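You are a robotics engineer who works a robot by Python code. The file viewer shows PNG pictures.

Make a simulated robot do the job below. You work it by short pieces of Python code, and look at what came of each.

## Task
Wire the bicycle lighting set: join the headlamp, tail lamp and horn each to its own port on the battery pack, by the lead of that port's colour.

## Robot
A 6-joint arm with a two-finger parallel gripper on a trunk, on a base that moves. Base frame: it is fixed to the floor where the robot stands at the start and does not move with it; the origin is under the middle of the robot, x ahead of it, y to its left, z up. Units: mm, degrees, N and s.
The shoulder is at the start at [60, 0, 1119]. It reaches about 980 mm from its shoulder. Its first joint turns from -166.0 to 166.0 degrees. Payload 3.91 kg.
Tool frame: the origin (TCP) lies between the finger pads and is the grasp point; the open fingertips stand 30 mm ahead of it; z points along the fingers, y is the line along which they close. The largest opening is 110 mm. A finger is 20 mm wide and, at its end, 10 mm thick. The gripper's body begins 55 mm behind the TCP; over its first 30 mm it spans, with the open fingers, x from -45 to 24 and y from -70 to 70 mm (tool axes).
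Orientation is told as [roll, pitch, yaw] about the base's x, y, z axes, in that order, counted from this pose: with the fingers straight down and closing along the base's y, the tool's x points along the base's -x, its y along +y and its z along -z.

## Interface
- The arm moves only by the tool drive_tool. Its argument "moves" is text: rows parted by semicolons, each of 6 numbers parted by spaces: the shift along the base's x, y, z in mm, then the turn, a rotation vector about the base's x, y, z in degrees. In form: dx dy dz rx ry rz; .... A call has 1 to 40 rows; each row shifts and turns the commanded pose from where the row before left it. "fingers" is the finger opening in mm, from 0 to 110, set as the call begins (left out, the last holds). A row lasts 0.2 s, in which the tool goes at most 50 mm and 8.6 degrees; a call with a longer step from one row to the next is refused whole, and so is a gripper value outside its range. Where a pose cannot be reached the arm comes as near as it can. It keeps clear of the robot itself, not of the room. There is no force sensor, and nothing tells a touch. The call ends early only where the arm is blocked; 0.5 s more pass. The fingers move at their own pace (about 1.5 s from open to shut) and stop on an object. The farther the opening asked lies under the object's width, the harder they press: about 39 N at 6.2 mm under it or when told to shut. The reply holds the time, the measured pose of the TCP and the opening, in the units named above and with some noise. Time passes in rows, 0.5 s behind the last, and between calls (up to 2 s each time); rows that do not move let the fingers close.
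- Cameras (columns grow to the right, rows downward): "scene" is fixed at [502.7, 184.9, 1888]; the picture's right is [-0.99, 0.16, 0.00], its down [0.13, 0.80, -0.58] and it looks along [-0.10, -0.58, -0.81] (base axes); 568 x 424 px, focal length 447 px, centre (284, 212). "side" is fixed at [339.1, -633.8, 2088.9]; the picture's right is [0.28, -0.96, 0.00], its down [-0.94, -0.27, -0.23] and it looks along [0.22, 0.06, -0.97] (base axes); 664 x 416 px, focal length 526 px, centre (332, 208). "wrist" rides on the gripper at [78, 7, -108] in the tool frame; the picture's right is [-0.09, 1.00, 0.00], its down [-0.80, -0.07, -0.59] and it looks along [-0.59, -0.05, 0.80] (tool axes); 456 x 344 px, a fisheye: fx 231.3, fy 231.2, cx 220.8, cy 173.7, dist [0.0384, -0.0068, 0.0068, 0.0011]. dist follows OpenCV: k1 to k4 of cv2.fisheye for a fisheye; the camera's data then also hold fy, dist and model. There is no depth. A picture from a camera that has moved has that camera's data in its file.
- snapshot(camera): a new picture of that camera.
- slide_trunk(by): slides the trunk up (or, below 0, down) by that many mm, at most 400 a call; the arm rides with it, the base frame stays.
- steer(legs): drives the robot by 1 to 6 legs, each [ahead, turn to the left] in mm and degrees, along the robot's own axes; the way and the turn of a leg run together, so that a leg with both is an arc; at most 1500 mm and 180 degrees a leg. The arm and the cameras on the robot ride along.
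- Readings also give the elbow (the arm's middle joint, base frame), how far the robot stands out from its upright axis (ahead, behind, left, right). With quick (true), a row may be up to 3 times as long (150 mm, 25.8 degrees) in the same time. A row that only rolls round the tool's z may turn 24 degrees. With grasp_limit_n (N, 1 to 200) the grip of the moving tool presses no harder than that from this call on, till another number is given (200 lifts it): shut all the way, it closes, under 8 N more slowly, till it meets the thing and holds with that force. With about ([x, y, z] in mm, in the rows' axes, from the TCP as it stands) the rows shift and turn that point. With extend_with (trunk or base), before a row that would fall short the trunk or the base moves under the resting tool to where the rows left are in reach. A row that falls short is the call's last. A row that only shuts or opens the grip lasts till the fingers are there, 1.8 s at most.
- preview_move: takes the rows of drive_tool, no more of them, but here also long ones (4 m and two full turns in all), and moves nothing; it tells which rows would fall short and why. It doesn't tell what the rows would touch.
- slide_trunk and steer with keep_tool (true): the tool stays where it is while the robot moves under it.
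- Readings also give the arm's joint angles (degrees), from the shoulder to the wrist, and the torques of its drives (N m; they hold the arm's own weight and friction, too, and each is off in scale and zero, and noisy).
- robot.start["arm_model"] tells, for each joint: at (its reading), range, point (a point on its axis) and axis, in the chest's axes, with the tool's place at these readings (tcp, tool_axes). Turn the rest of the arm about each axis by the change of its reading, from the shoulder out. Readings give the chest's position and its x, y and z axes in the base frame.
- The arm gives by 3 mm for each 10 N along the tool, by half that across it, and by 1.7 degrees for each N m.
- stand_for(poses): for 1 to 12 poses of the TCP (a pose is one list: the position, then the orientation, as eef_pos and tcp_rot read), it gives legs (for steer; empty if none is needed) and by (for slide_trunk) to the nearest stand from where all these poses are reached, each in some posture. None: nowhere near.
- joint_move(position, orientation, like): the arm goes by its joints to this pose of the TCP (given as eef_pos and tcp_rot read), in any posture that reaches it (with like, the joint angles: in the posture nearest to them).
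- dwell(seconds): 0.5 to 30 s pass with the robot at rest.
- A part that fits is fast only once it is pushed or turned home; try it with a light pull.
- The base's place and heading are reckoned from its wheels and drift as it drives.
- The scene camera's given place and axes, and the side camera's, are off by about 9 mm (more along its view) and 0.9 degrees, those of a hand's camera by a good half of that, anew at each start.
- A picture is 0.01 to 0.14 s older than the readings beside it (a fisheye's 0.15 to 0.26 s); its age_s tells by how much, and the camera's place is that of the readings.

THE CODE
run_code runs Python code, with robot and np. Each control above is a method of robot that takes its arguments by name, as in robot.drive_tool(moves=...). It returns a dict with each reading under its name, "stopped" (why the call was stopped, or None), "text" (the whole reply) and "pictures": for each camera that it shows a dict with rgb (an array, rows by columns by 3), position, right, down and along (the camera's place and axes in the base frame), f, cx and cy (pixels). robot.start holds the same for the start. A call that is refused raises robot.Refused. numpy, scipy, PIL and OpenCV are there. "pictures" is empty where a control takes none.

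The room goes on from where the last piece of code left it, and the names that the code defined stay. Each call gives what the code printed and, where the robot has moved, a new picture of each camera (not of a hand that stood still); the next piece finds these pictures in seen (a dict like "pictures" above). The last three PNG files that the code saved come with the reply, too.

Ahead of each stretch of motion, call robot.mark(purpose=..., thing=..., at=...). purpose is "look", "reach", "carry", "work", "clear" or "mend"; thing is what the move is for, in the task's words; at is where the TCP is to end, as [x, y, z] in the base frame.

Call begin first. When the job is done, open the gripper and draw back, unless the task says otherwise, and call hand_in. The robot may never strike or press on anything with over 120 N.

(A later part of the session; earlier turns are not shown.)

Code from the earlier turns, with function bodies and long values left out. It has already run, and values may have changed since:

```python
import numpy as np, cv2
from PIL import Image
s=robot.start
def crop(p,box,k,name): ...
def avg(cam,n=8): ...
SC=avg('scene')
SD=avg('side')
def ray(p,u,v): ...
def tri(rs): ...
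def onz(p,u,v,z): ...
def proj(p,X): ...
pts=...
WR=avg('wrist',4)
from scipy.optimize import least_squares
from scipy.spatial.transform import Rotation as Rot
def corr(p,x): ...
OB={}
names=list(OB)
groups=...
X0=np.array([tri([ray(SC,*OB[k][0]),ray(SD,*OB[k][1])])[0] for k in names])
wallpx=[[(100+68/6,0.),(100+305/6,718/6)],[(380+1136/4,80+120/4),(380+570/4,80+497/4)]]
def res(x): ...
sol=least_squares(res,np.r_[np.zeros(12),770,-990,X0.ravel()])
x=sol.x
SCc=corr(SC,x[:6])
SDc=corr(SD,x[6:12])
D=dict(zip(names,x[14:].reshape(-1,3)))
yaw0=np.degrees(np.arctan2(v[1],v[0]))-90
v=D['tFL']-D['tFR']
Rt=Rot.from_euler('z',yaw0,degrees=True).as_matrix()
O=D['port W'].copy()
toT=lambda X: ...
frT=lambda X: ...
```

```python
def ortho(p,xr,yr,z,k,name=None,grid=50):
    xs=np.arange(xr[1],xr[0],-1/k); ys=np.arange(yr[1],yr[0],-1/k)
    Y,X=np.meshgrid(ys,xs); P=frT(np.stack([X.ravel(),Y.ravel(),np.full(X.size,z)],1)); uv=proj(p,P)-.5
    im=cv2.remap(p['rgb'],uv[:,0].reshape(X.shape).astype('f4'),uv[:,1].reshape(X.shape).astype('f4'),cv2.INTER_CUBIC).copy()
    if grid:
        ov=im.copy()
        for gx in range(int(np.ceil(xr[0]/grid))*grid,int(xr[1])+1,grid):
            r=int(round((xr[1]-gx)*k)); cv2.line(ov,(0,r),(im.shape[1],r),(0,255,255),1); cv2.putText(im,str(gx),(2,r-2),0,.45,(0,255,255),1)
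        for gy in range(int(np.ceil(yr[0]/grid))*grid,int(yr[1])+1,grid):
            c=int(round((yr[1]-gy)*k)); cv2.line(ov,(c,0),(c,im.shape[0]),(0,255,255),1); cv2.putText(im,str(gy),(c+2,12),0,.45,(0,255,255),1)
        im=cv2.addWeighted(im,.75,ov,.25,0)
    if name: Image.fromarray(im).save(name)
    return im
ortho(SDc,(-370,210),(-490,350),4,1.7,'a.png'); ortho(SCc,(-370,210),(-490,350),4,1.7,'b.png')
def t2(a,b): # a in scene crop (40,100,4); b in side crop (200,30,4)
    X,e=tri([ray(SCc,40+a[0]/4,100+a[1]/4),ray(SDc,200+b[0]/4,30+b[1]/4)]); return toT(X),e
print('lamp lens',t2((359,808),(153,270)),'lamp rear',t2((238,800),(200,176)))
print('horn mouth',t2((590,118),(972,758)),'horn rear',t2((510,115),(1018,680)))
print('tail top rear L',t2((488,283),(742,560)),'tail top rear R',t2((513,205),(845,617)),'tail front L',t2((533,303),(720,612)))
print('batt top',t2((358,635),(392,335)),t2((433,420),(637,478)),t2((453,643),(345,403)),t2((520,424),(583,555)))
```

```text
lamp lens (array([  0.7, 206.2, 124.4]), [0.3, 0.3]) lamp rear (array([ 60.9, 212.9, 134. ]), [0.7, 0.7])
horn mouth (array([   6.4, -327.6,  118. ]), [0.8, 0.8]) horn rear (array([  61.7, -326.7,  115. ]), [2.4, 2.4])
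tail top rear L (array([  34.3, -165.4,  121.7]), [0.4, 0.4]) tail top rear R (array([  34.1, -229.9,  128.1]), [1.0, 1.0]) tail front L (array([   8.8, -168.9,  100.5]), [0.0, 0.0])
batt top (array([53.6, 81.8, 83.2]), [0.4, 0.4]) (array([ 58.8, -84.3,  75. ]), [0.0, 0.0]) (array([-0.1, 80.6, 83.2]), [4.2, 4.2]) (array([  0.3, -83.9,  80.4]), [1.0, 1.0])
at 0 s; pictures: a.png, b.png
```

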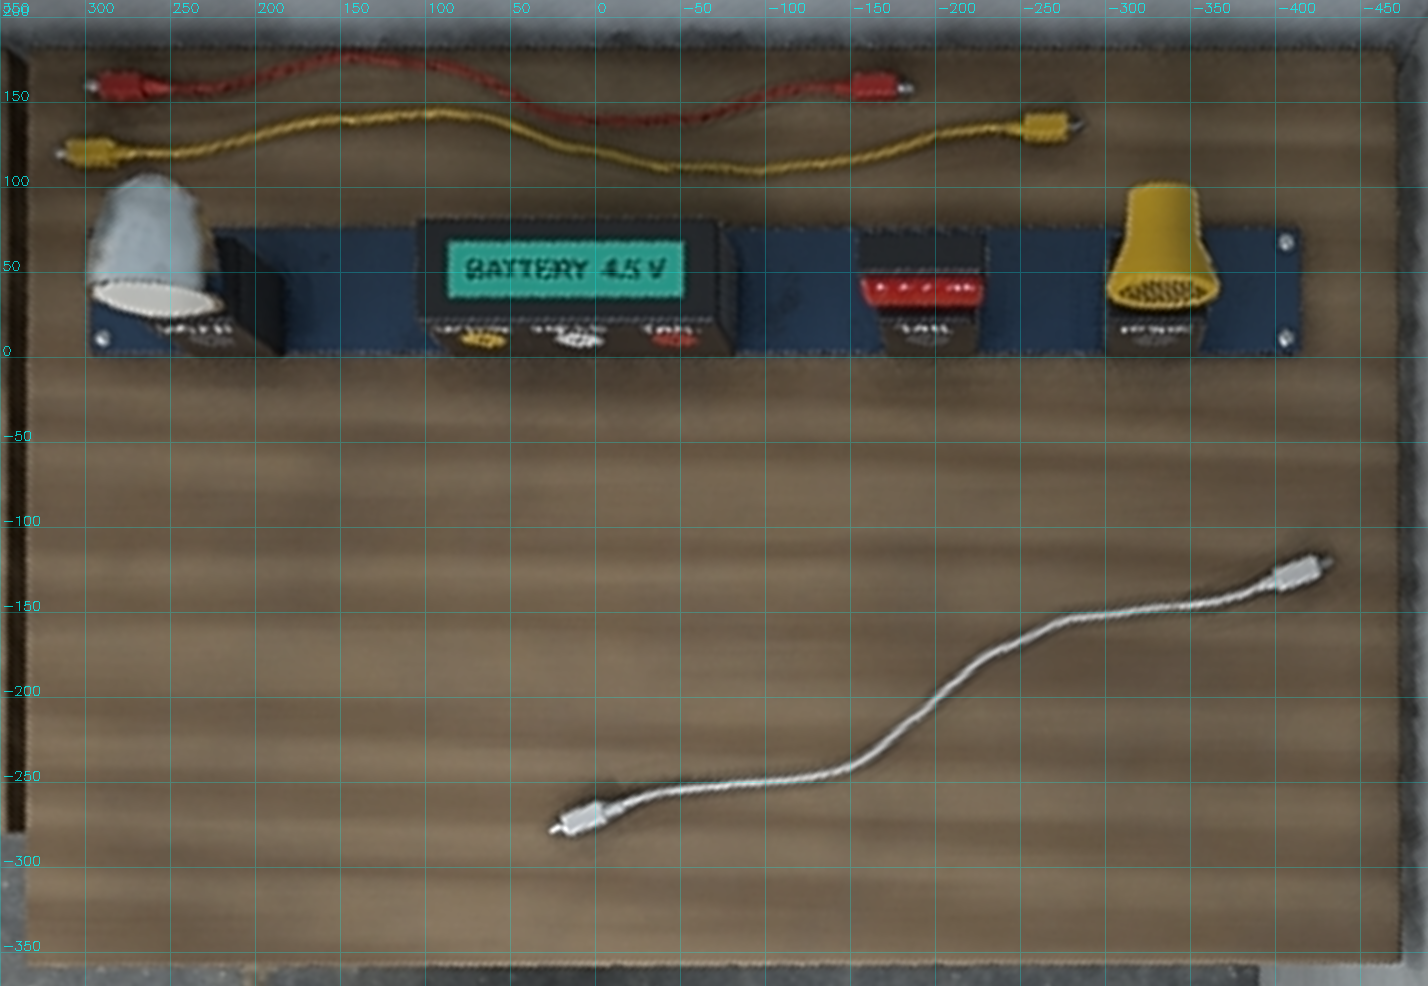

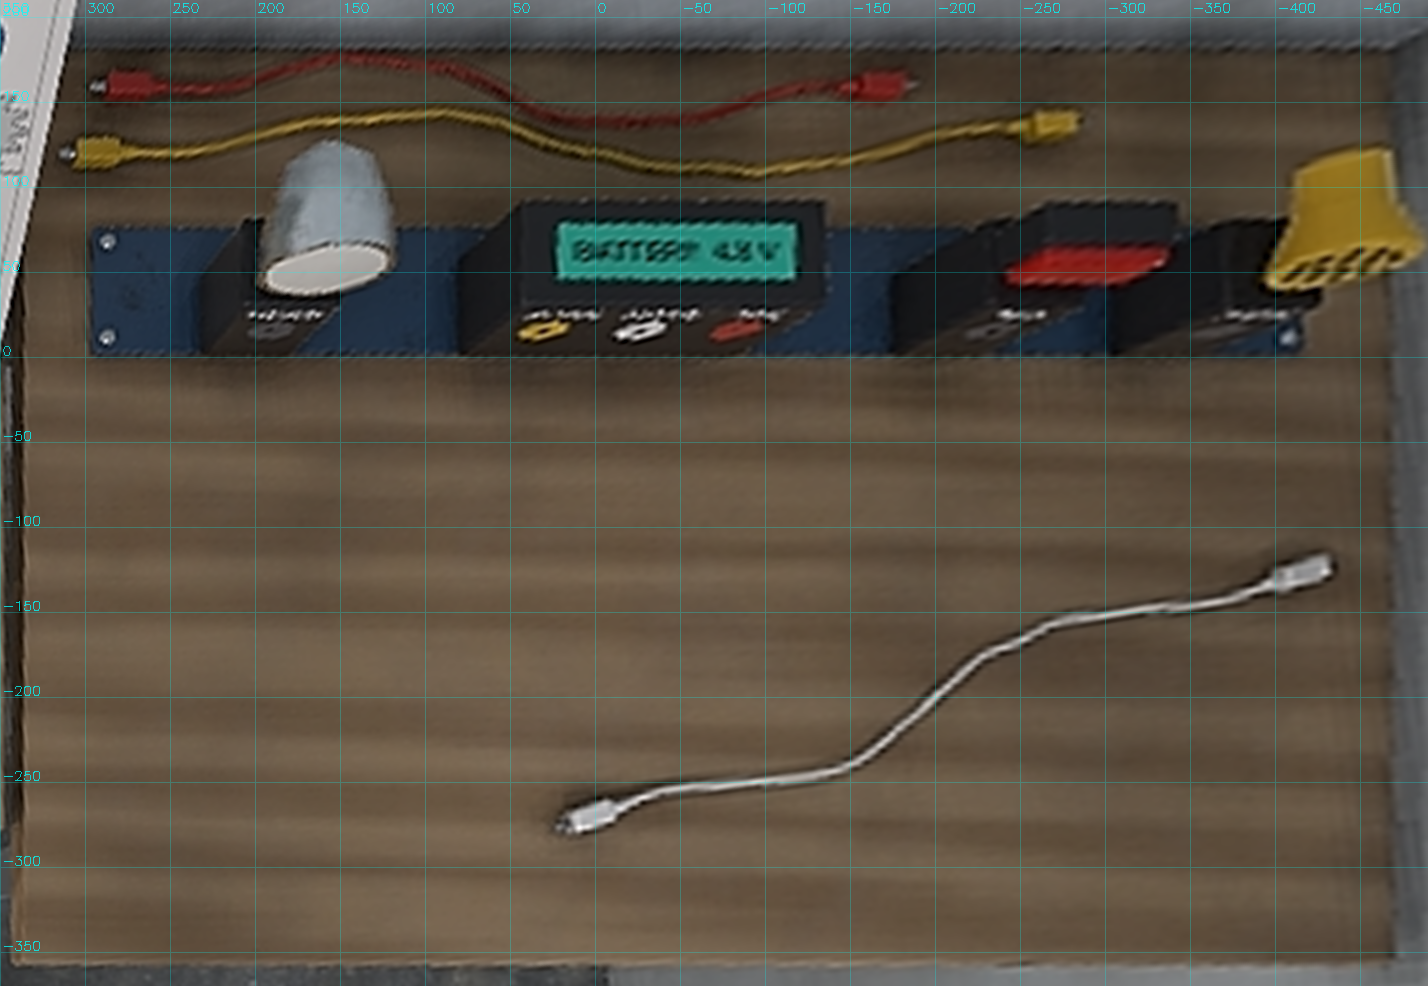

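```python
import time; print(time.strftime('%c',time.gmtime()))
R0=np.diag([-1.,1,-1])
E=lambda s,a:Rot.from_euler(s,a,degrees=True).as_matrix()
def Rread(rpy): return E('xyz',rpy)@R0
def RT(h,th,phi=0): return Rt@E('z',h)@E('x',phi)@E('y',-th)@R0   # heading (table), lean, roll about plug axis
def rpy(R): return Rot.from_matrix(R@R0).as_euler('xyz',degrees=True)
def read(n=6):
    rs=[robot.snapshot(camera='wrist') for _ in range(n)]
    P=np.mean([r['eef_pos'] for r in rs],0); R=Rot.from_matrix([Rread(r['tcp_rot']) for r in rs]).mean().as_matrix()
    p=dict(rs[-1]['pictures']['wrist']); p['rgb']=np.clip(np.mean([r['pictures']['wrist']['rgb'].astype(float) for r in rs],0)+.5,0,255).astype(np.uint8)
    p.update(P=P,R=R,op=np.mean([r['opening'] for r in rs]),tq=np.mean([r['joint torques'] for r in rs],0),q=np.mean([r['joint angles'] for r in rs],0),sd=np.std([r['eef_pos'] for r in rs],0),base=rs[-1]['robot x, y, heading'])
    return p
from scipy.ndimage import gaussian_filter1d
def plan(way,v=40,w=7,smooth=25,ease=True):
    # way: list of (P,R); returns rows along a corner-rounded path
    Ps=[];Qs=[]
    for (a,A),(b,B) in zip(way[:-1],way[1:]):
        rv=Rot.from_matrix(B@A.T).as_rotvec(); n=max(2,int(200*max(np.linalg.norm(b-a)/v,np.degrees(np.linalg.norm(rv))/w)))
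        t=np.arange(n)/n; Ps.append(a+np.outer(t,b-a)); Qs.append((Rot.from_rotvec(np.outer(t,rv))*Rot.from_matrix(A)).as_matrix())
    Ps=np.concatenate(Ps+[[way[-1][0]]]);Qs=np.concatenate(Qs+[[way[-1][1]]])
    sg=max(1,200*smooth/40); pad=int(2.2*sg) if ease else 0
    f=lambda A:gaussian_filter1d(np.concatenate([np.repeat(A[:1],pad,0),A,np.repeat(A[-1:],pad,0)]),sg,axis=0,mode='nearest',truncate=2.2) if ease else A
    Ps=f(Ps);Qs=f(Qs); n=int(np.ceil((len(Ps)-1)/200)); idx=np.round(np.linspace(0,len(Ps)-1,n+1)).astype(int)
    P=Ps[idx];Q=Rot.from_matrix(Qs[idx]).as_matrix(); P[0],Q[0]=way[0];P[-1],Q[-1]=way[-1]
    return [np.r_[P[i+1]-P[i],np.degrees(Rot.from_matrix(Q[i+1]@Q[i].T).as_rotvec())] for i in range(n)]
txt=lambda rows:'; '.join(' '.join('%.3f'%x for x in r) for r in rows)
w0=read(); print(w0['P'],w0['sd'],rpy(w0['R']))
CMD=[w0['P'].copy(),w0['R'].copy()]
def tcp_for(G,R,d): return frT(G)-d*R[:,2]     # point G (table axes) lies d ahead of the TCP
Rg=RT(107,30)
hov=tcp_for([-270,5.5,120],Rg,28)
way=[tuple(CMD),(frT([-520,-120,290]),RT(60,14)),(hov,Rg)]
rows=plan(way,v=48,w=8); print(len(rows)); print(robot.preview_move(moves=txt(rows))['text'])
for uv in [(418,355),(437,325),(440,424),(500,316)]:
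    print([onz(SCc,*uv,z) for z in (880,950)])
```

```text
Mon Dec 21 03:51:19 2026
Traceback (most recent call last):
  File "code7", line 28, in <module>
    w0=read(); print(w0['P'],w0['sd'],rpy(w0['R']))
  File "code7", line 10, in read
    P=np.mean([r['eef_pos'] for r in rs],0); R=Rot.from_matrix([Rread(r['tcp_rot']) for r in rs]).mean().as_matrix()
               ~^^^^^^^^^^^
KeyError: 'eef_pos'
at 0 s; pictures: none, as the robot has not moved
```

```python
r=robot.snapshot(camera='wrist'); print({k:v for k,v in r.items() if k!='pictures'})
for i in range(4):
    p=robot.snapshot(camera='wrist')['pictures']['wrist']; print(p['position'],list(p['right']),list(p['along']))
print([m for m in dir(robot) if not m.startswith('_')])
```

```text
{'stopped': None, 'text': 'taken', 'taken': ''}
[-167.9 -406.4 1319.8] [np.float64(0.0884), np.float64(0.9961), np.float64(-0.0006)] [np.float64(0.592), np.float64(-0.0531), np.float64(-0.8042)]
[-167.9 -406.4 1319.8] [np.float64(0.0884), np.float64(0.9961), np.float64(-0.0006)] [np.float64(0.592), np.float64(-0.0531), np.float64(-0.8042)]
[-167.9 -406.4 1319.8] [np.float64(0.0884), np.float64(0.9961), np.float64(-0.0006)] [np.float64(0.592), np.float64(-0.0531), np.float64(-0.8042)]
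[-167.9 -406.4 1319.8] [np.float64(0.0884), np.float64(0.9961), np.float64(-0.0006)] [np.float64(0.592), np.float64(-0.0531), np.float64(-0.8042)]
['Refused', 'start']
at 0 s; pictures: none, as the robot has not moved
```

```python
from scipy.ndimage import gaussian_filter1d
def plan(way,v=40,w=7,smooth=25,ease=True):
    Ps=[];Qs=[]
    for (a,A),(b,B) in zip(way[:-1],way[1:]):
        rv=Rot.from_matrix(B@A.T).as_rotvec(); n=max(2,int(200*max(np.linalg.norm(b-a)/v,np.degrees(np.linalg.norm(rv))/w)))
        t=np.arange(n)/n; Ps.append(a+np.outer(t,b-a)); Qs.append((Rot.from_rotvec(np.outer(t,rv))*Rot.from_matrix(A)).as_matrix())
    Ps=np.concatenate(Ps+[[way[-1][0]]]);Qs=np.concatenate(Qs+[[way[-1][1]]])
    sg=max(1,200*smooth/40); pad=int(2.2*sg) if ease else 0
    f=lambda A:gaussian_filter1d(np.concatenate([np.repeat(A[:1],pad,0),A,np.repeat(A[-1:],pad,0)]),sg,axis=0,mode='nearest',truncate=2.2) if ease else A
    Ps=f(Ps);Qs=f(Qs); n=int(np.ceil((len(Ps)-1)/200)); idx=np.round(np.linspace(0,len(Ps)-1,n+1)).astype(int)
    P=Ps[idx];Q=Rot.from_matrix(Qs[idx]).as_matrix(); P[0],Q[0]=way[0];P[-1],Q[-1]=way[-1]
    return [np.r_[P[i+1]-P[i],np.degrees(Rot.from_matrix(Q[i+1]@Q[i].T).as_rotvec())] for i in range(n)]
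txt=lambda rows:'; '.join(' '.join('%.3f'%x for x in r) for r in rows)
CMD=[np.array([-91.3,-412.6,1211.]),R0.copy()]
def tcp_for(G,R,d): return frT(G)-d*R[:,2]     # point G (table axes) lies d ahead of the TCP
Rg=RT(107,30)
hov=tcp_for([-270,5.5,120],Rg,28)
way=[tuple(CMD),(frT([-520,-120,290]),RT(60,14)),(hov,Rg)]
rows=plan(way,v=48,w=8); print(len(rows)); print(robot.preview_move(moves=txt(rows))['text'])
for uv in [(418,355),(437,325),(440,424),(500,316)]:
    print([onz(SCc,*uv,z) for z in (880,950)])
# own kinematic model
AM=s['arm_model']; JI=[0,1,3,4,5,6]
def fk(q,chestP,chestR):
    T=np.eye(4); pts=[]
    for j in range(7):
        pts.append((T@np.r_[AM['point'][j],1])[:3])
        if j==2: continue
        a=np.array(AM['axis'][j]);a/=np.linalg.norm(a);p=np.array(AM['point'][j]);R=Rot.from_rotvec(a*np.radians(q[j]-AM['at'][j])).as_matrix()
        M=np.eye(4);M[:3,:3]=R;M[:3,3]=p-R@p;T=T@M
    P=(T@np.r_[AM['tcp'],1])[:3];R=T[:3,:3]@np.array(AM['tool_axes']).T
    return chestP+chestR@P,chestR@R,np.array([chestP+chestR@p for p in pts])
def ik(P,R,q0,chestP,chestR):
    def f(x):
        q=np.zeros(7);q[JI]=x;p,r,_=fk(q,chestP,chestR);return np.r_[p-P,200*Rot.from_matrix(r@R.T).as_rotvec()]
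    lo=np.array(AM['range'])[JI].T; so=least_squares(f,np.clip(np.array(q0)[JI],lo[0]+.1,lo[1]-.1),bounds=lo);q=np.zeros(7);q[JI]=so.x;return q,np.linalg.norm(so.fun)
hd=-69; cP=frT([-618,3,0]);cP[2]=1119.7; cR=E('z',hd)
for nm,G,R in [('wL',[-270,5,8],RT(107,30)),('head',[-14,207,50],RT(0,30)),('wR',[-170,-170,8],RT(-90,30)),('W',[-14,0,47],RT(0,30)),('horn',[-14,-329,47],RT(0,30)),('yR',[134,-265,8],RT(-90,0,-13)),('yRup',[0,100,620],RT(-30,20)),('red',[138,0,3],RT(-30,15)),('near',[-300,-50,8],RT(0,30))]:
    q,e=ik(tcp_for(G,R,28),R,[-50,30,0,80,0,50,0],cP,cR); print(nm,q,round(e,1))
```

```text
16
every row is in reach
[array([156.7, -86.4, 880. ]), array([181. , -67.6, 950. ])]
[array([  89.5, -145.9,  880. ]), array([ 118.5, -122.9,  950. ])]
[array([160.3,  56.8, 880. ]), array([184.3,  65.6, 950. ])]
[array([ -64.7, -142.1,  880. ]), array([ -24.9, -119.4,  950. ])]
wL [ -42.8   33.3    0.   136.9   50.2   35.4 -164.9] 0.0
head [-82.   39.2   0.  107.5 -65.8  15.5  90.8] 0.0
wR [-51.7  36.6   0.  126.6 -64.4  33.7 148.7] 0.0
W [-58.5  34.2   0.  119.6  37.6  -4.7 -32.6] 0.0
horn [-20.7  41.1   0.  104.2  61.4  17.7 -88.8] 0.0
yR [-36.9  85.8   0.   11.2  -3.6  91.8  74.1] 17.9
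yRup [-72.9  37.1   0.   11.2 -17.3 113.8  40.1] 19.0
red [-59.3  58.4   0.   70.7 -13.9  39.6  46.3] 0.0
near [-50.8  27.6   0.  147.  -11.1  -6.4   8.9] 91.4
at 0 s; pictures: scene, wrist, side
```

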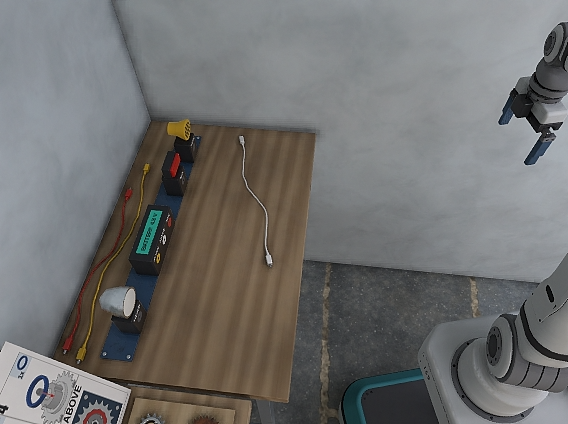

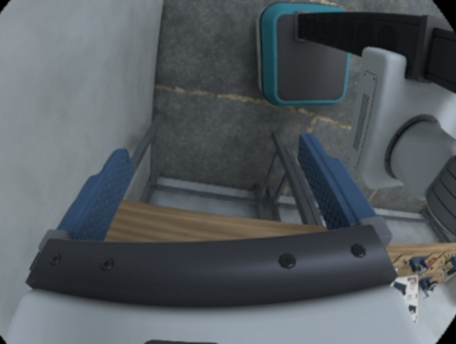

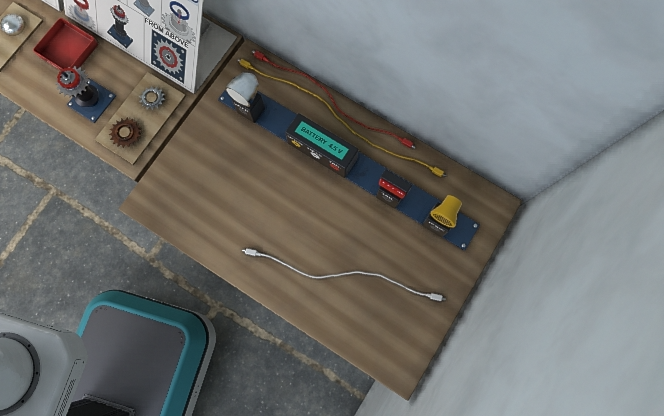

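```python
LOG=[]
def grab(r,n=4):
    ps=[robot.snapshot(camera='wrist')['pictures']['wrist'] for _ in range(n+1)][1:]
    p=dict(ps[-1]); p['rgb']=np.clip(np.mean([q['rgb'].astype(float) for q in ps],0)+.5,0,255).astype(np.uint8)
    p.update(P=np.array(r['eef_pos']),R=Rread(r['tcp_rot']),op=r['opening'],r={k:v for k,v in r.items() if k not in('pictures','text')})
    LOG.append(p); return p
def show(r):
    R=Rread(r['tcp_rot']); print('t',r['time_s'],'stop',r['stopped'],'T',toT(r['eef_pos']),'rpyT',rpy(Rt.T@R),'op',r['opening'],'err',(np.array(r['eef_pos'])-CMD[0])@Rt,np.degrees(Rot.from_matrix(R@CMD[1].T).as_rotvec())@Rt)
    print('  q',r['joint angles'],'tq',r['joint torques'],'chest',r['chest position'])
def go(way,v=45,w=8,smooth=25,ease=True,pre=0,post=0,**kw):
    rows=[np.zeros(6)]*pre+plan([tuple(CMD)]+list(way),v,w,smooth,ease)+[np.zeros(6)]*post
    r=robot.drive_tool(moves=txt(rows),**kw); CMD[0]=np.array(way[-1][0],float);CMD[1]=way[-1][1].copy(); show(r)
    if r['stopped']: print(r['text'])
    return r
hi=hov+[0,0,200]
robot.mark(purpose='reach',thing='white lead',at=list(map(float,hi)))
r=go([(hi,Rg)],fingers=50); w=grab(r)
M=np.array([w['right'],w['down'],w['along']]).T
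print(w['R'].T@(w['position']-w['P']),np.round(w['R'].T@M,4).tolist())
crop(w,(0,0,456,344),3,'a.png')
```

```text
t 3.5 stop None T [-267.2   -7.1  341.7] rpyT [ -0.1 -30.  107.2] op 50.5 err [-1.3  0.7 -2.5] [ 0.  -0.1  0.1]
  q [52.2, 35.9, 0.0, 65.5, 18.0, 102.7, -143.0] tq [1.34, -21.08, 1.45, -7.83, 0.28, 0.39, 0.12] chest [0.0, 0.2, 1119.8]
[  77.6    5.7 -110.4] [[-0.0856, -0.8012, -0.5923], [0.9963, -0.0677, -0.0525], [0.002, -0.5946, 0.804]]
at 4 s; pictures: scene, wrist, side, a.png
```

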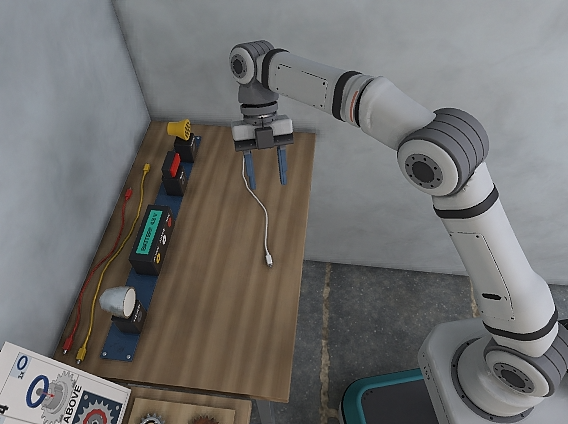

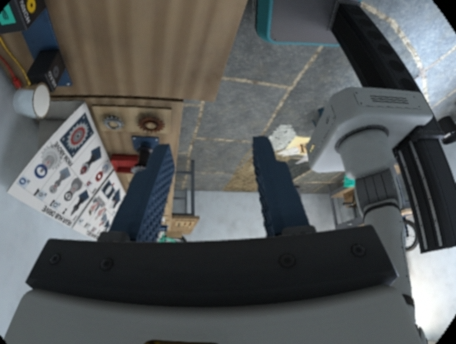

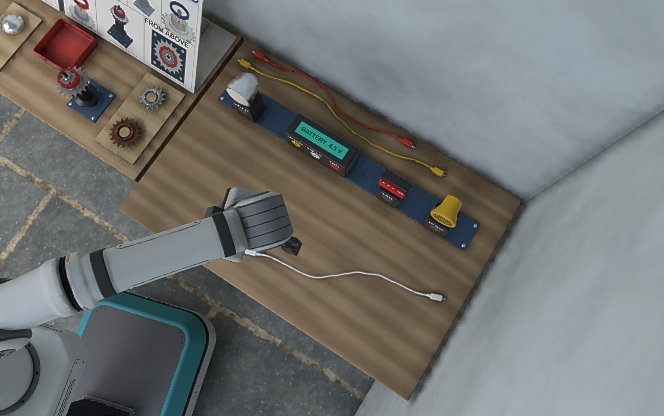

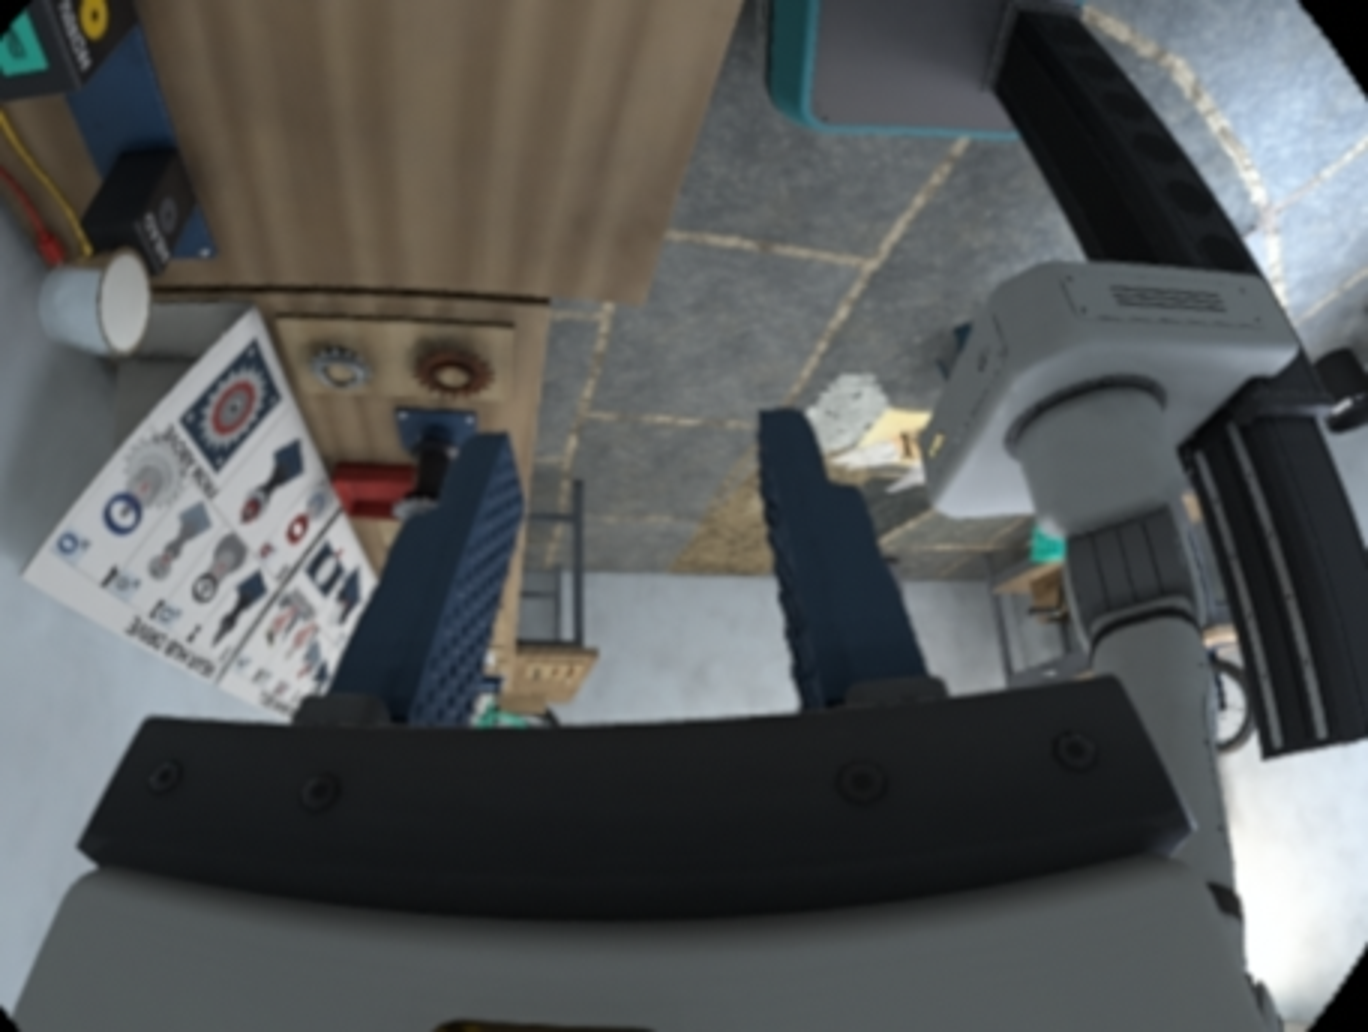

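```python
SC1=avg('scene',4); SD1=avg('side',4)
print(np.round(CMD[1].T@(w['position']-CMD[0]),2).tolist(),np.round(CMD[1].T@M,4).tolist())
M0=np.array([WR['right'],WR['down'],WR['along']]).T; print(np.round(R0.T@M0,4).tolist(), R0.T@(WR['position']-np.array([-91.8,-412,1211.2])))
robot.mark(purpose='reach',thing='white lead',at=list(map(float,hi)))
r=robot.steer(legs=[[0,-70],[298,0]],keep_tool=True); print(r['text']); show(r); w=grab(r)
print(toT([*r['robot x, y, heading'][:2],0]),toT(r['chest position']))
```

```text
[77.95, 6.61, -107.69] [[-0.0833, -0.8013, -0.5924], [0.9965, -0.0656, -0.0514], [0.0024, -0.5946, 0.8039]]
[[-0.0884, -0.8011, -0.592], [0.9961, -0.0708, -0.0531], [0.0006, -0.5944, 0.8042]] [  76.1    5.6 -108.6]
time_s: 20.4
eef_pos: [447.4, -395.7, 1206.7]
tcp_rot: [-0.1, -30.1, 91.4]
opening: 50.5
joint angles: [-40.0, -5.7, 0.0, 122.9, 25.5, 80.7, -130.2]
joint torques: [0.96, -5.94, 1.21, -7.82, 0.27, 0.45, 0.06]
elbow: [153.9, -324.1, 1520.2]
trunk travel left (down, up): [-544.0, 66.0]
robot x, y, heading: [136.4, -268.2, -70.4]
stands out: [389.0, 260.0, 304.0, 263.0]
chest position: [135.1, -266.7, 1119.7]
chest axes: [[0.3327, -0.943, 0.0], [0.943, 0.3327, 0.0], [0.0, 0.0, 1.0]]
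t 20.4 stop None T [-269.3   -3.9  341.4] rpyT [ -0.1 -30.1 107.6] op 50.5 err [-3.4  4.  -2.8] [ 0.1 -0.1  0.5]
  q [-40.0, -5.7, 0.0, 122.9, 25.5, 80.7, -130.2] tq [0.96, -5.94, 1.21, -7.82, 0.27, 0.45, 0.06] chest [135.1, -266.7, 1119.7]
[-603.5   32.1 -865.3] [-605.1   33.1  254.4]
at 20 s; pictures: scene, wrist, side
```

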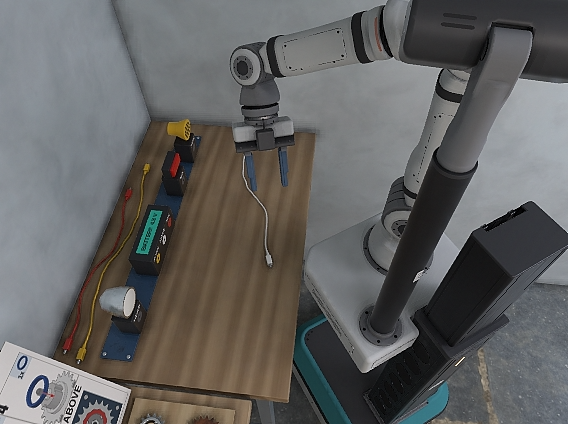

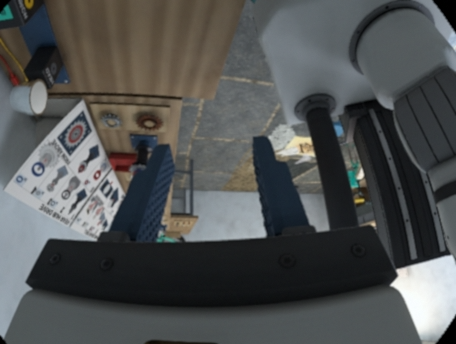

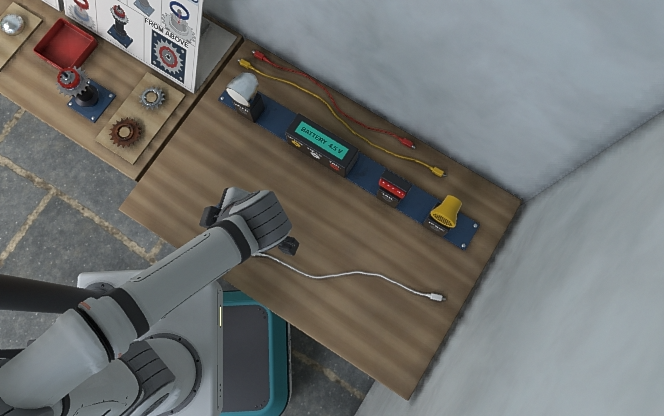

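```python
SC2=avg('scene',4); SD2=avg('side',4)
crop(SC2,(270,190,470,400),5,'a.png'); crop(SD2,(50,230,300,416),5,'b.png'); crop(w,(200,0,456,200),5,'c.png')
```

```text
at 20 s; pictures: a.png, b.png, c.png
```

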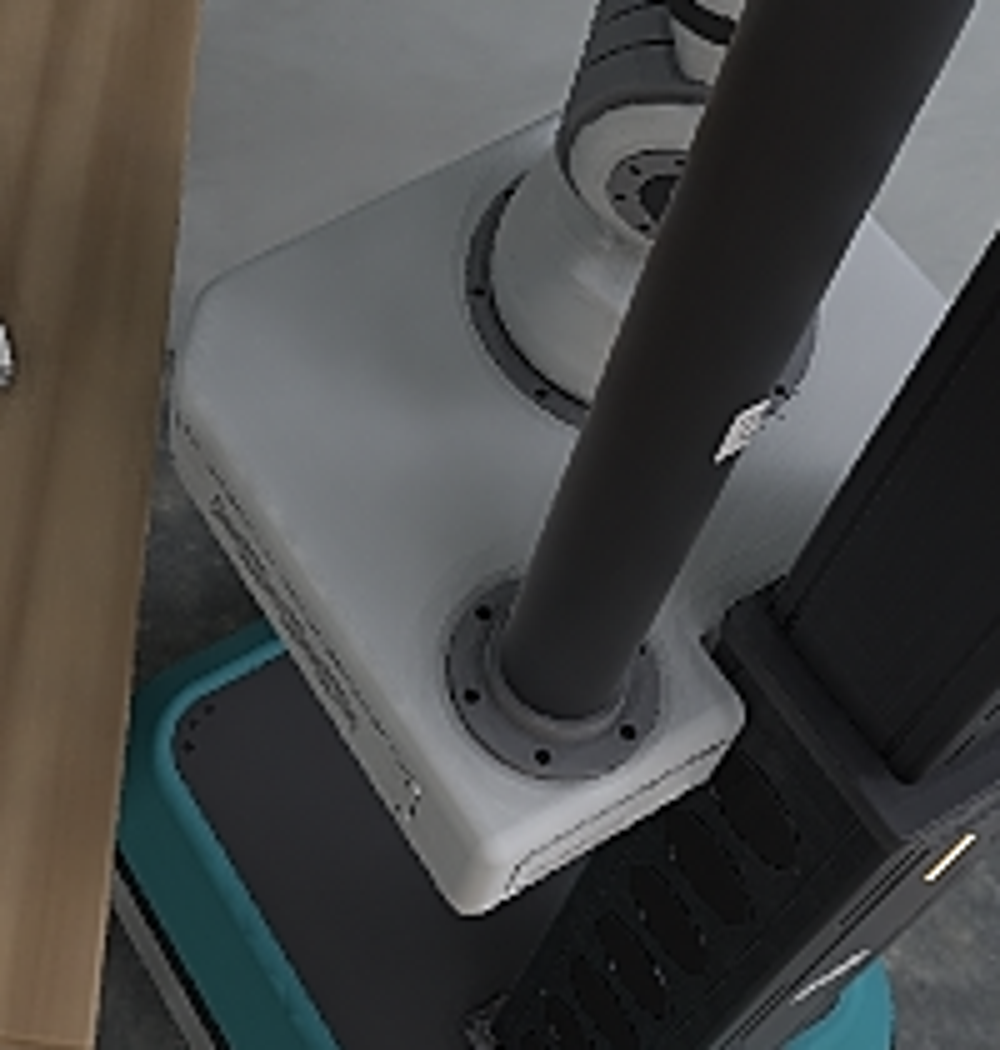

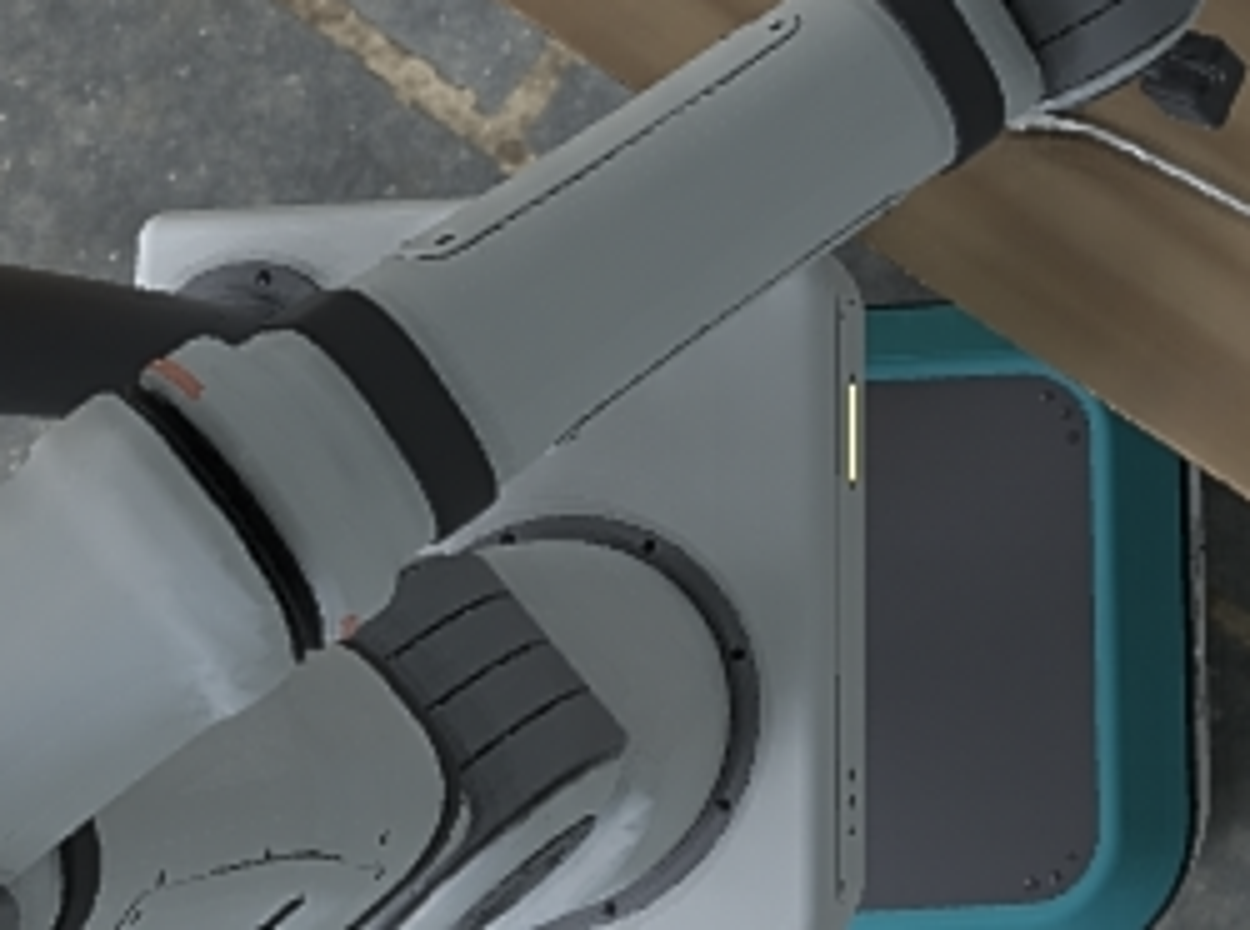

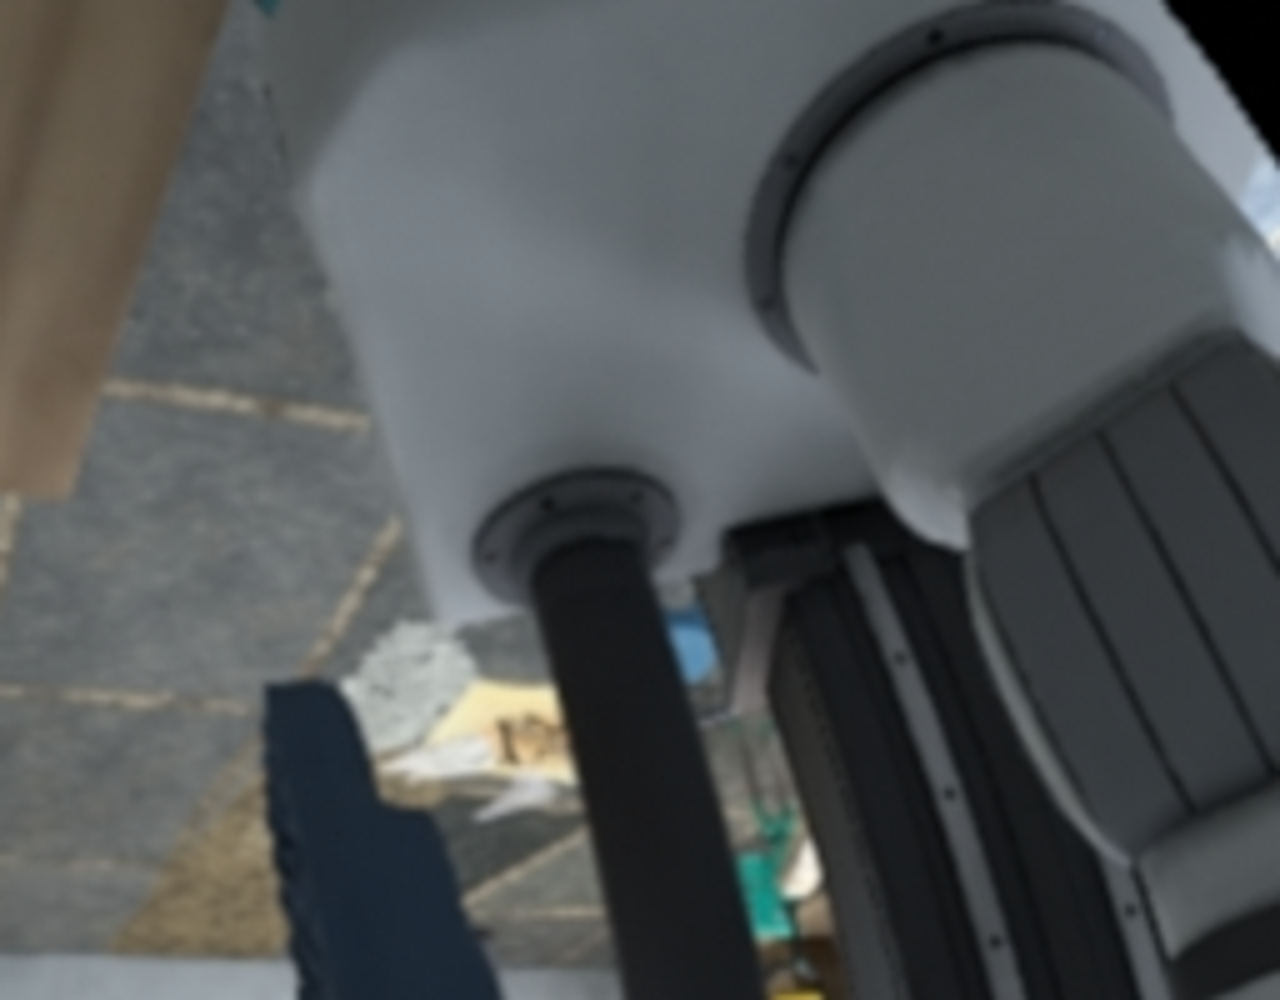

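```python
print([toT(onz(SCc,304.4,274,z)) for z in (880,950)])
robot.mark(purpose='reach',thing='white lead',at=list(map(float,hi)))
r=robot.steer(legs=[[-35,0]],keep_tool=True); show(r); w=grab(r)
print(r['robot x, y, heading'],toT(r['chest position']))
SC3=avg('scene',4); crop(SC3,(270,190,470,400),5,'a.png')
```

```text
[array([-364.2,   39. ,   14.7]), array([-365. ,   76. ,   84.7])]
t 21.6 stop None T [-268.3   -3.6  342.8] rpyT [ -0.1 -30.  107.9] op 50.5 err [-2.4  4.3 -1.4] [ 0.  -0.1  0.8]
  q [-36.3, -1.7, 0.0, 118.8, 24.3, 82.2, -133.1] tq [1.53, -6.51, 1.37, -7.95, 0.16, 0.42, 0.12] chest [122.1, -232.9, 1119.2]
[125.6, -236.1, -70.4] [-627.    62.   253.9]
at 22 s; pictures: scene, wrist, side, a.png
```

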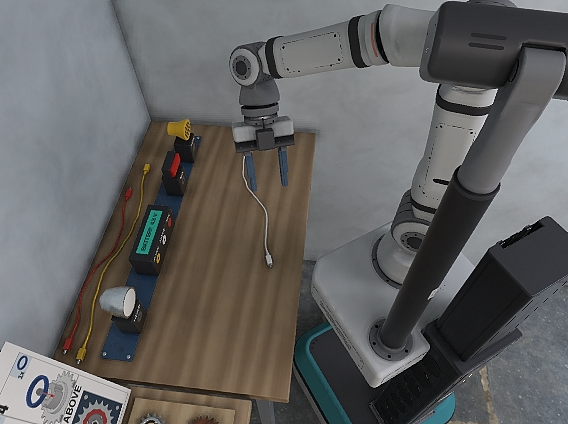

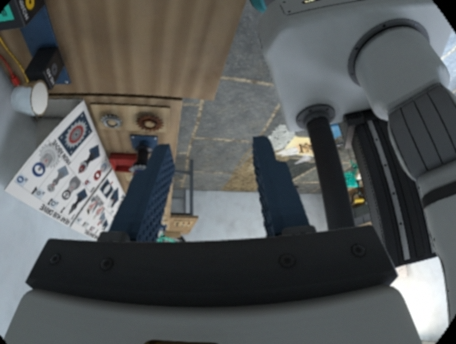

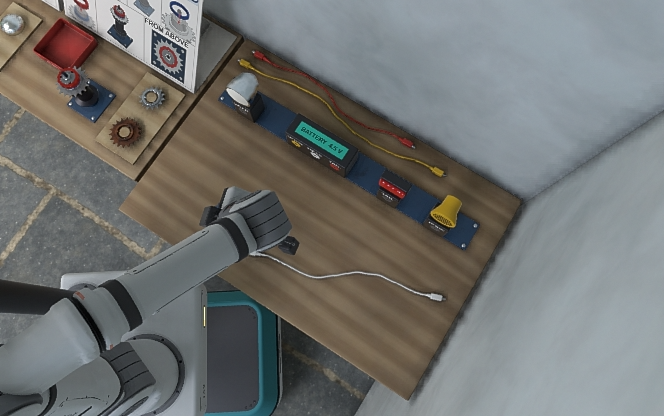

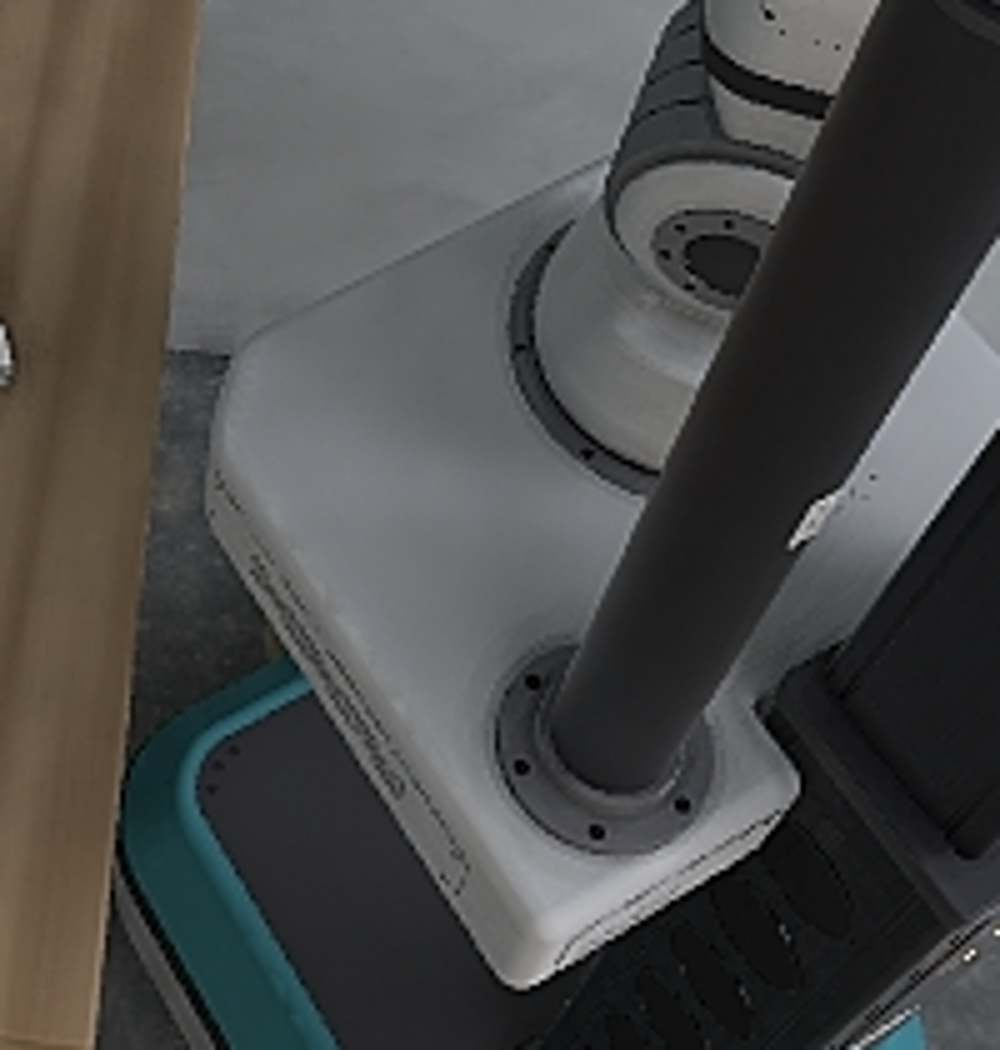

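```python
robot.mark(purpose='reach',thing='white lead',at=list(map(float,hov)))
r=robot.slide_trunk(by=-200); CMD[0]=CMD[0]+[0,0,-200]; show(r); w=grab(r)
HP=np.array([77.95,6.61,-107.69]); HM=np.array([[-0.0833,-0.8013,-0.5924],[0.9965,-0.0656,-0.0514],[0.0024,-0.5946,0.8039]])
def camtool(w):
    M=np.array([w['right'],w['down'],w['along']]).T; R=Rot.from_matrix(M@HM.T).as_matrix(); return w['position']-R@HP,R
for q in LOG: P,R=camtool(q); print(toT(P),rpy(Rt.T@R),'| reading',toT(q['P']),rpy(Rt.T@q['R']))
crop(w,(0,0,456,344),3,'a.png')
```

```text
t 24.5 stop None T [-267.2   -3.8  142.5] rpyT [ -0.1 -30.  107.9] op 50.5 err [-1.3  4.1 -1.7] [ 0.  -0.1  0.8]
  q [-36.4, -1.7, 0.0, 118.8, 24.3, 82.1, -133.1] tq [0.51, -6.68, 0.98, -7.49, 0.31, 0.32, 0.08] chest [122.1, -233.3, 920.1]
[-265.9   -7.9  344.2] [ -0. -30. 107.] | reading [-267.2   -7.1  341.7] [ -0.1 -30.  107.2]
[-266.7   -3.6  342.9] [  0.3 -30.1 107.3] | reading [-269.3   -3.9  341.4] [ -0.1 -30.1 107.6]
[-266.6   -2.5  344.5] [  0.3 -30.  107.5] | reading [-268.3   -3.6  342.8] [ -0.1 -30.  107.9]
[-265.8   -3.7  144.1] [  0.2 -30.  107.5] | reading [-267.2   -3.8  142.5] [ -0.1 -30.  107.9]
at 25 s; pictures: scene, wrist, side, a.png
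```

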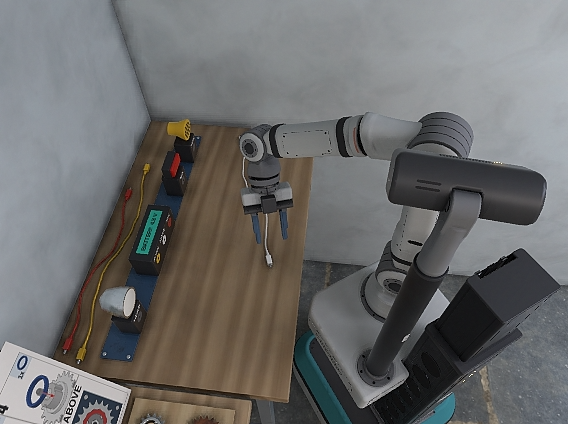

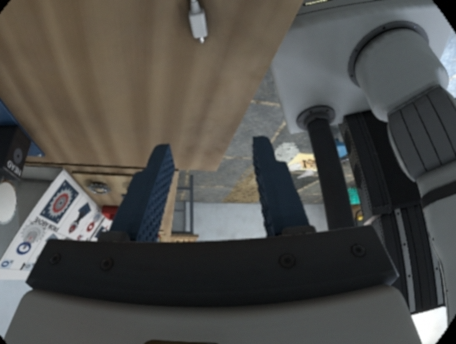

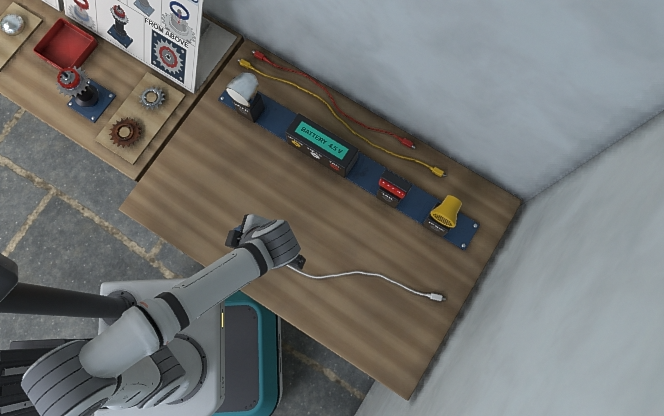

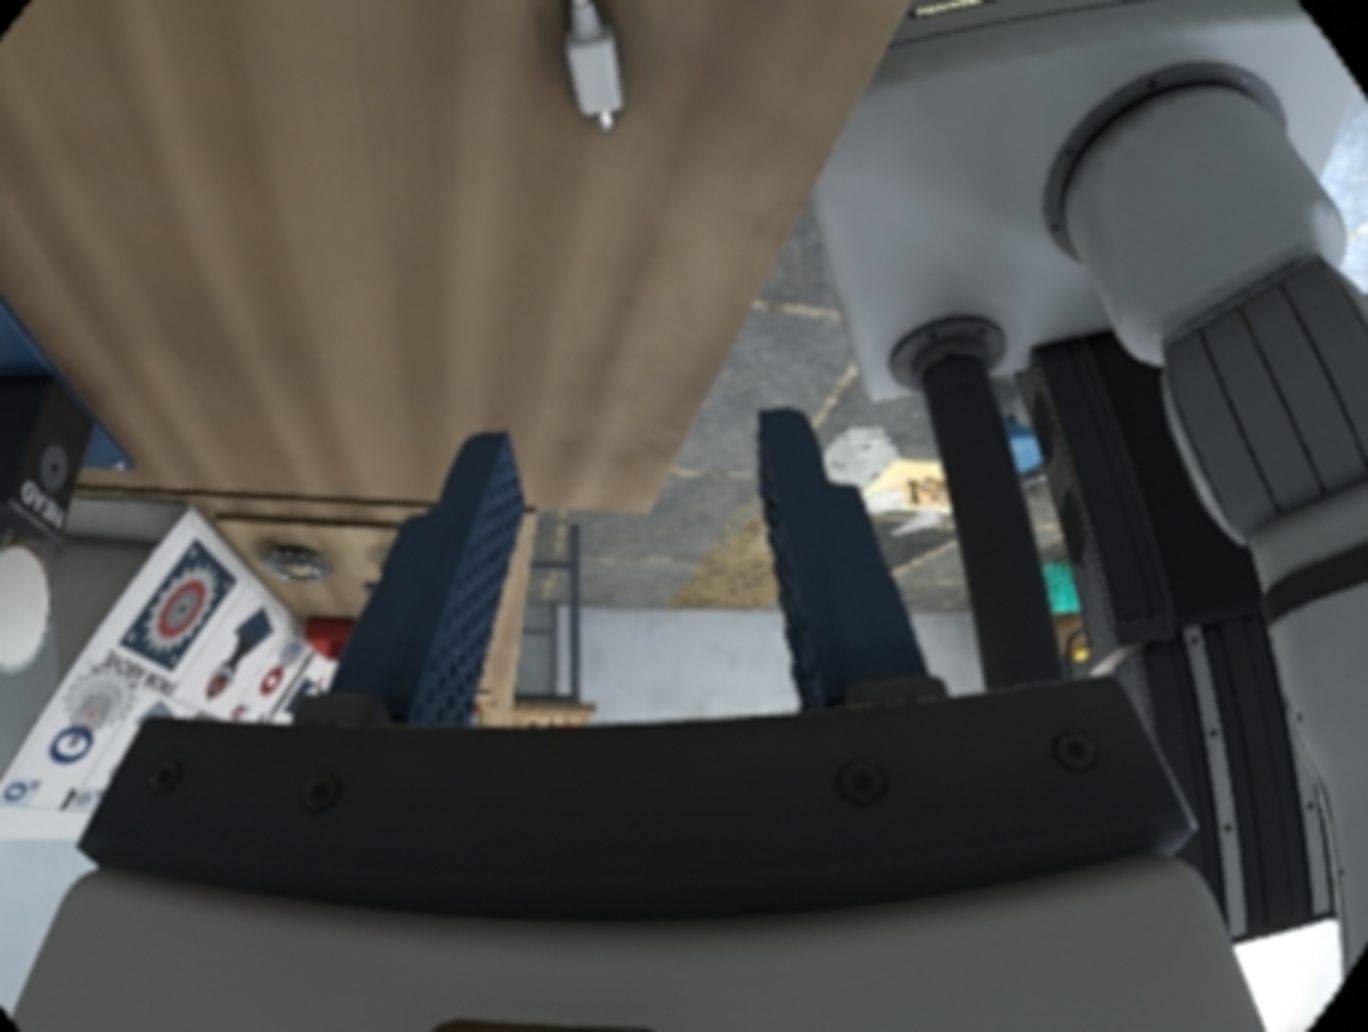

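```python
pv=robot.preview_move(moves='0 0 0 0 0 0'); print({k:v for k,v in pv.items() if k!='pictures'})
def toolcam(x=np.zeros(6)):
    p={k:w[k] for k in('f','fy','cx','cy','dist')}; p.update(position=HP.copy(),right=HM[:,0],down=HM[:,1],along=HM[:,2]); return corr(p,x)
def draw(p,box,k,lines=(),pts_=(),name=None,gain=1.):
    im=np.clip(255*(p['rgb']/255.)**(1/gain),0,255).astype(np.uint8)
    im=np.array(Image.fromarray(im).crop(box).resize(((box[2]-box[0])*k,(box[3]-box[1])*k),Image.BICUBIC))
    for uv,col in lines:
        q=((np.array(uv)-box[:2])*k*16).astype(np.int32); cv2.polylines(im,[q],False,col,1,cv2.LINE_AA,4)
    for uv,col in pts_:
        for u in np.atleast_2d(uv):
            q=((u-box[:2])*k*16).astype(int); cv2.circle(im,tuple(map(int,q)),40,col,1,cv2.LINE_AA,4)
    if name: Image.fromarray(im).save(name)
    return im
def seg(*P,n=12): return np.concatenate([np.linspace(a,b,n) for a,b in zip(P[:-1],P[1:])])
def fingerlines(c,op):
    L=[]
    for sg in(-1,1):
        y=sg*op/2; y2=y+sg*10
        L.append((proj(c,seg([10,y,-40],[10,y,30],[-10,y,30],[-10,y,-40])),(255,255,0)))
        L.append((proj(c,seg([10,y,30],[10,y2,30],[10,y2,0])),(255,0,0)))
    L.append((proj(c,seg([24,-70,-55],[24,70,-55],n=40)),(0,255,0)))
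    return L
draw(w,(90,120,330,260),6,fingerlines(toolcam(),50.5),name='a.png',gain=1.8)
draw(WR,(20,110,410,310),4,fingerlines(toolcam(),109.9),name='b.png',gain=1.4)
draw(w,(170,0,230,60),14,name='c.png')
```

```text
{'stopped': None, 'text': 'every row is in reach', 'every row is in reach': ''}
at 25 s; pictures: scene, wrist, side, a.png, b.png, c.png
```

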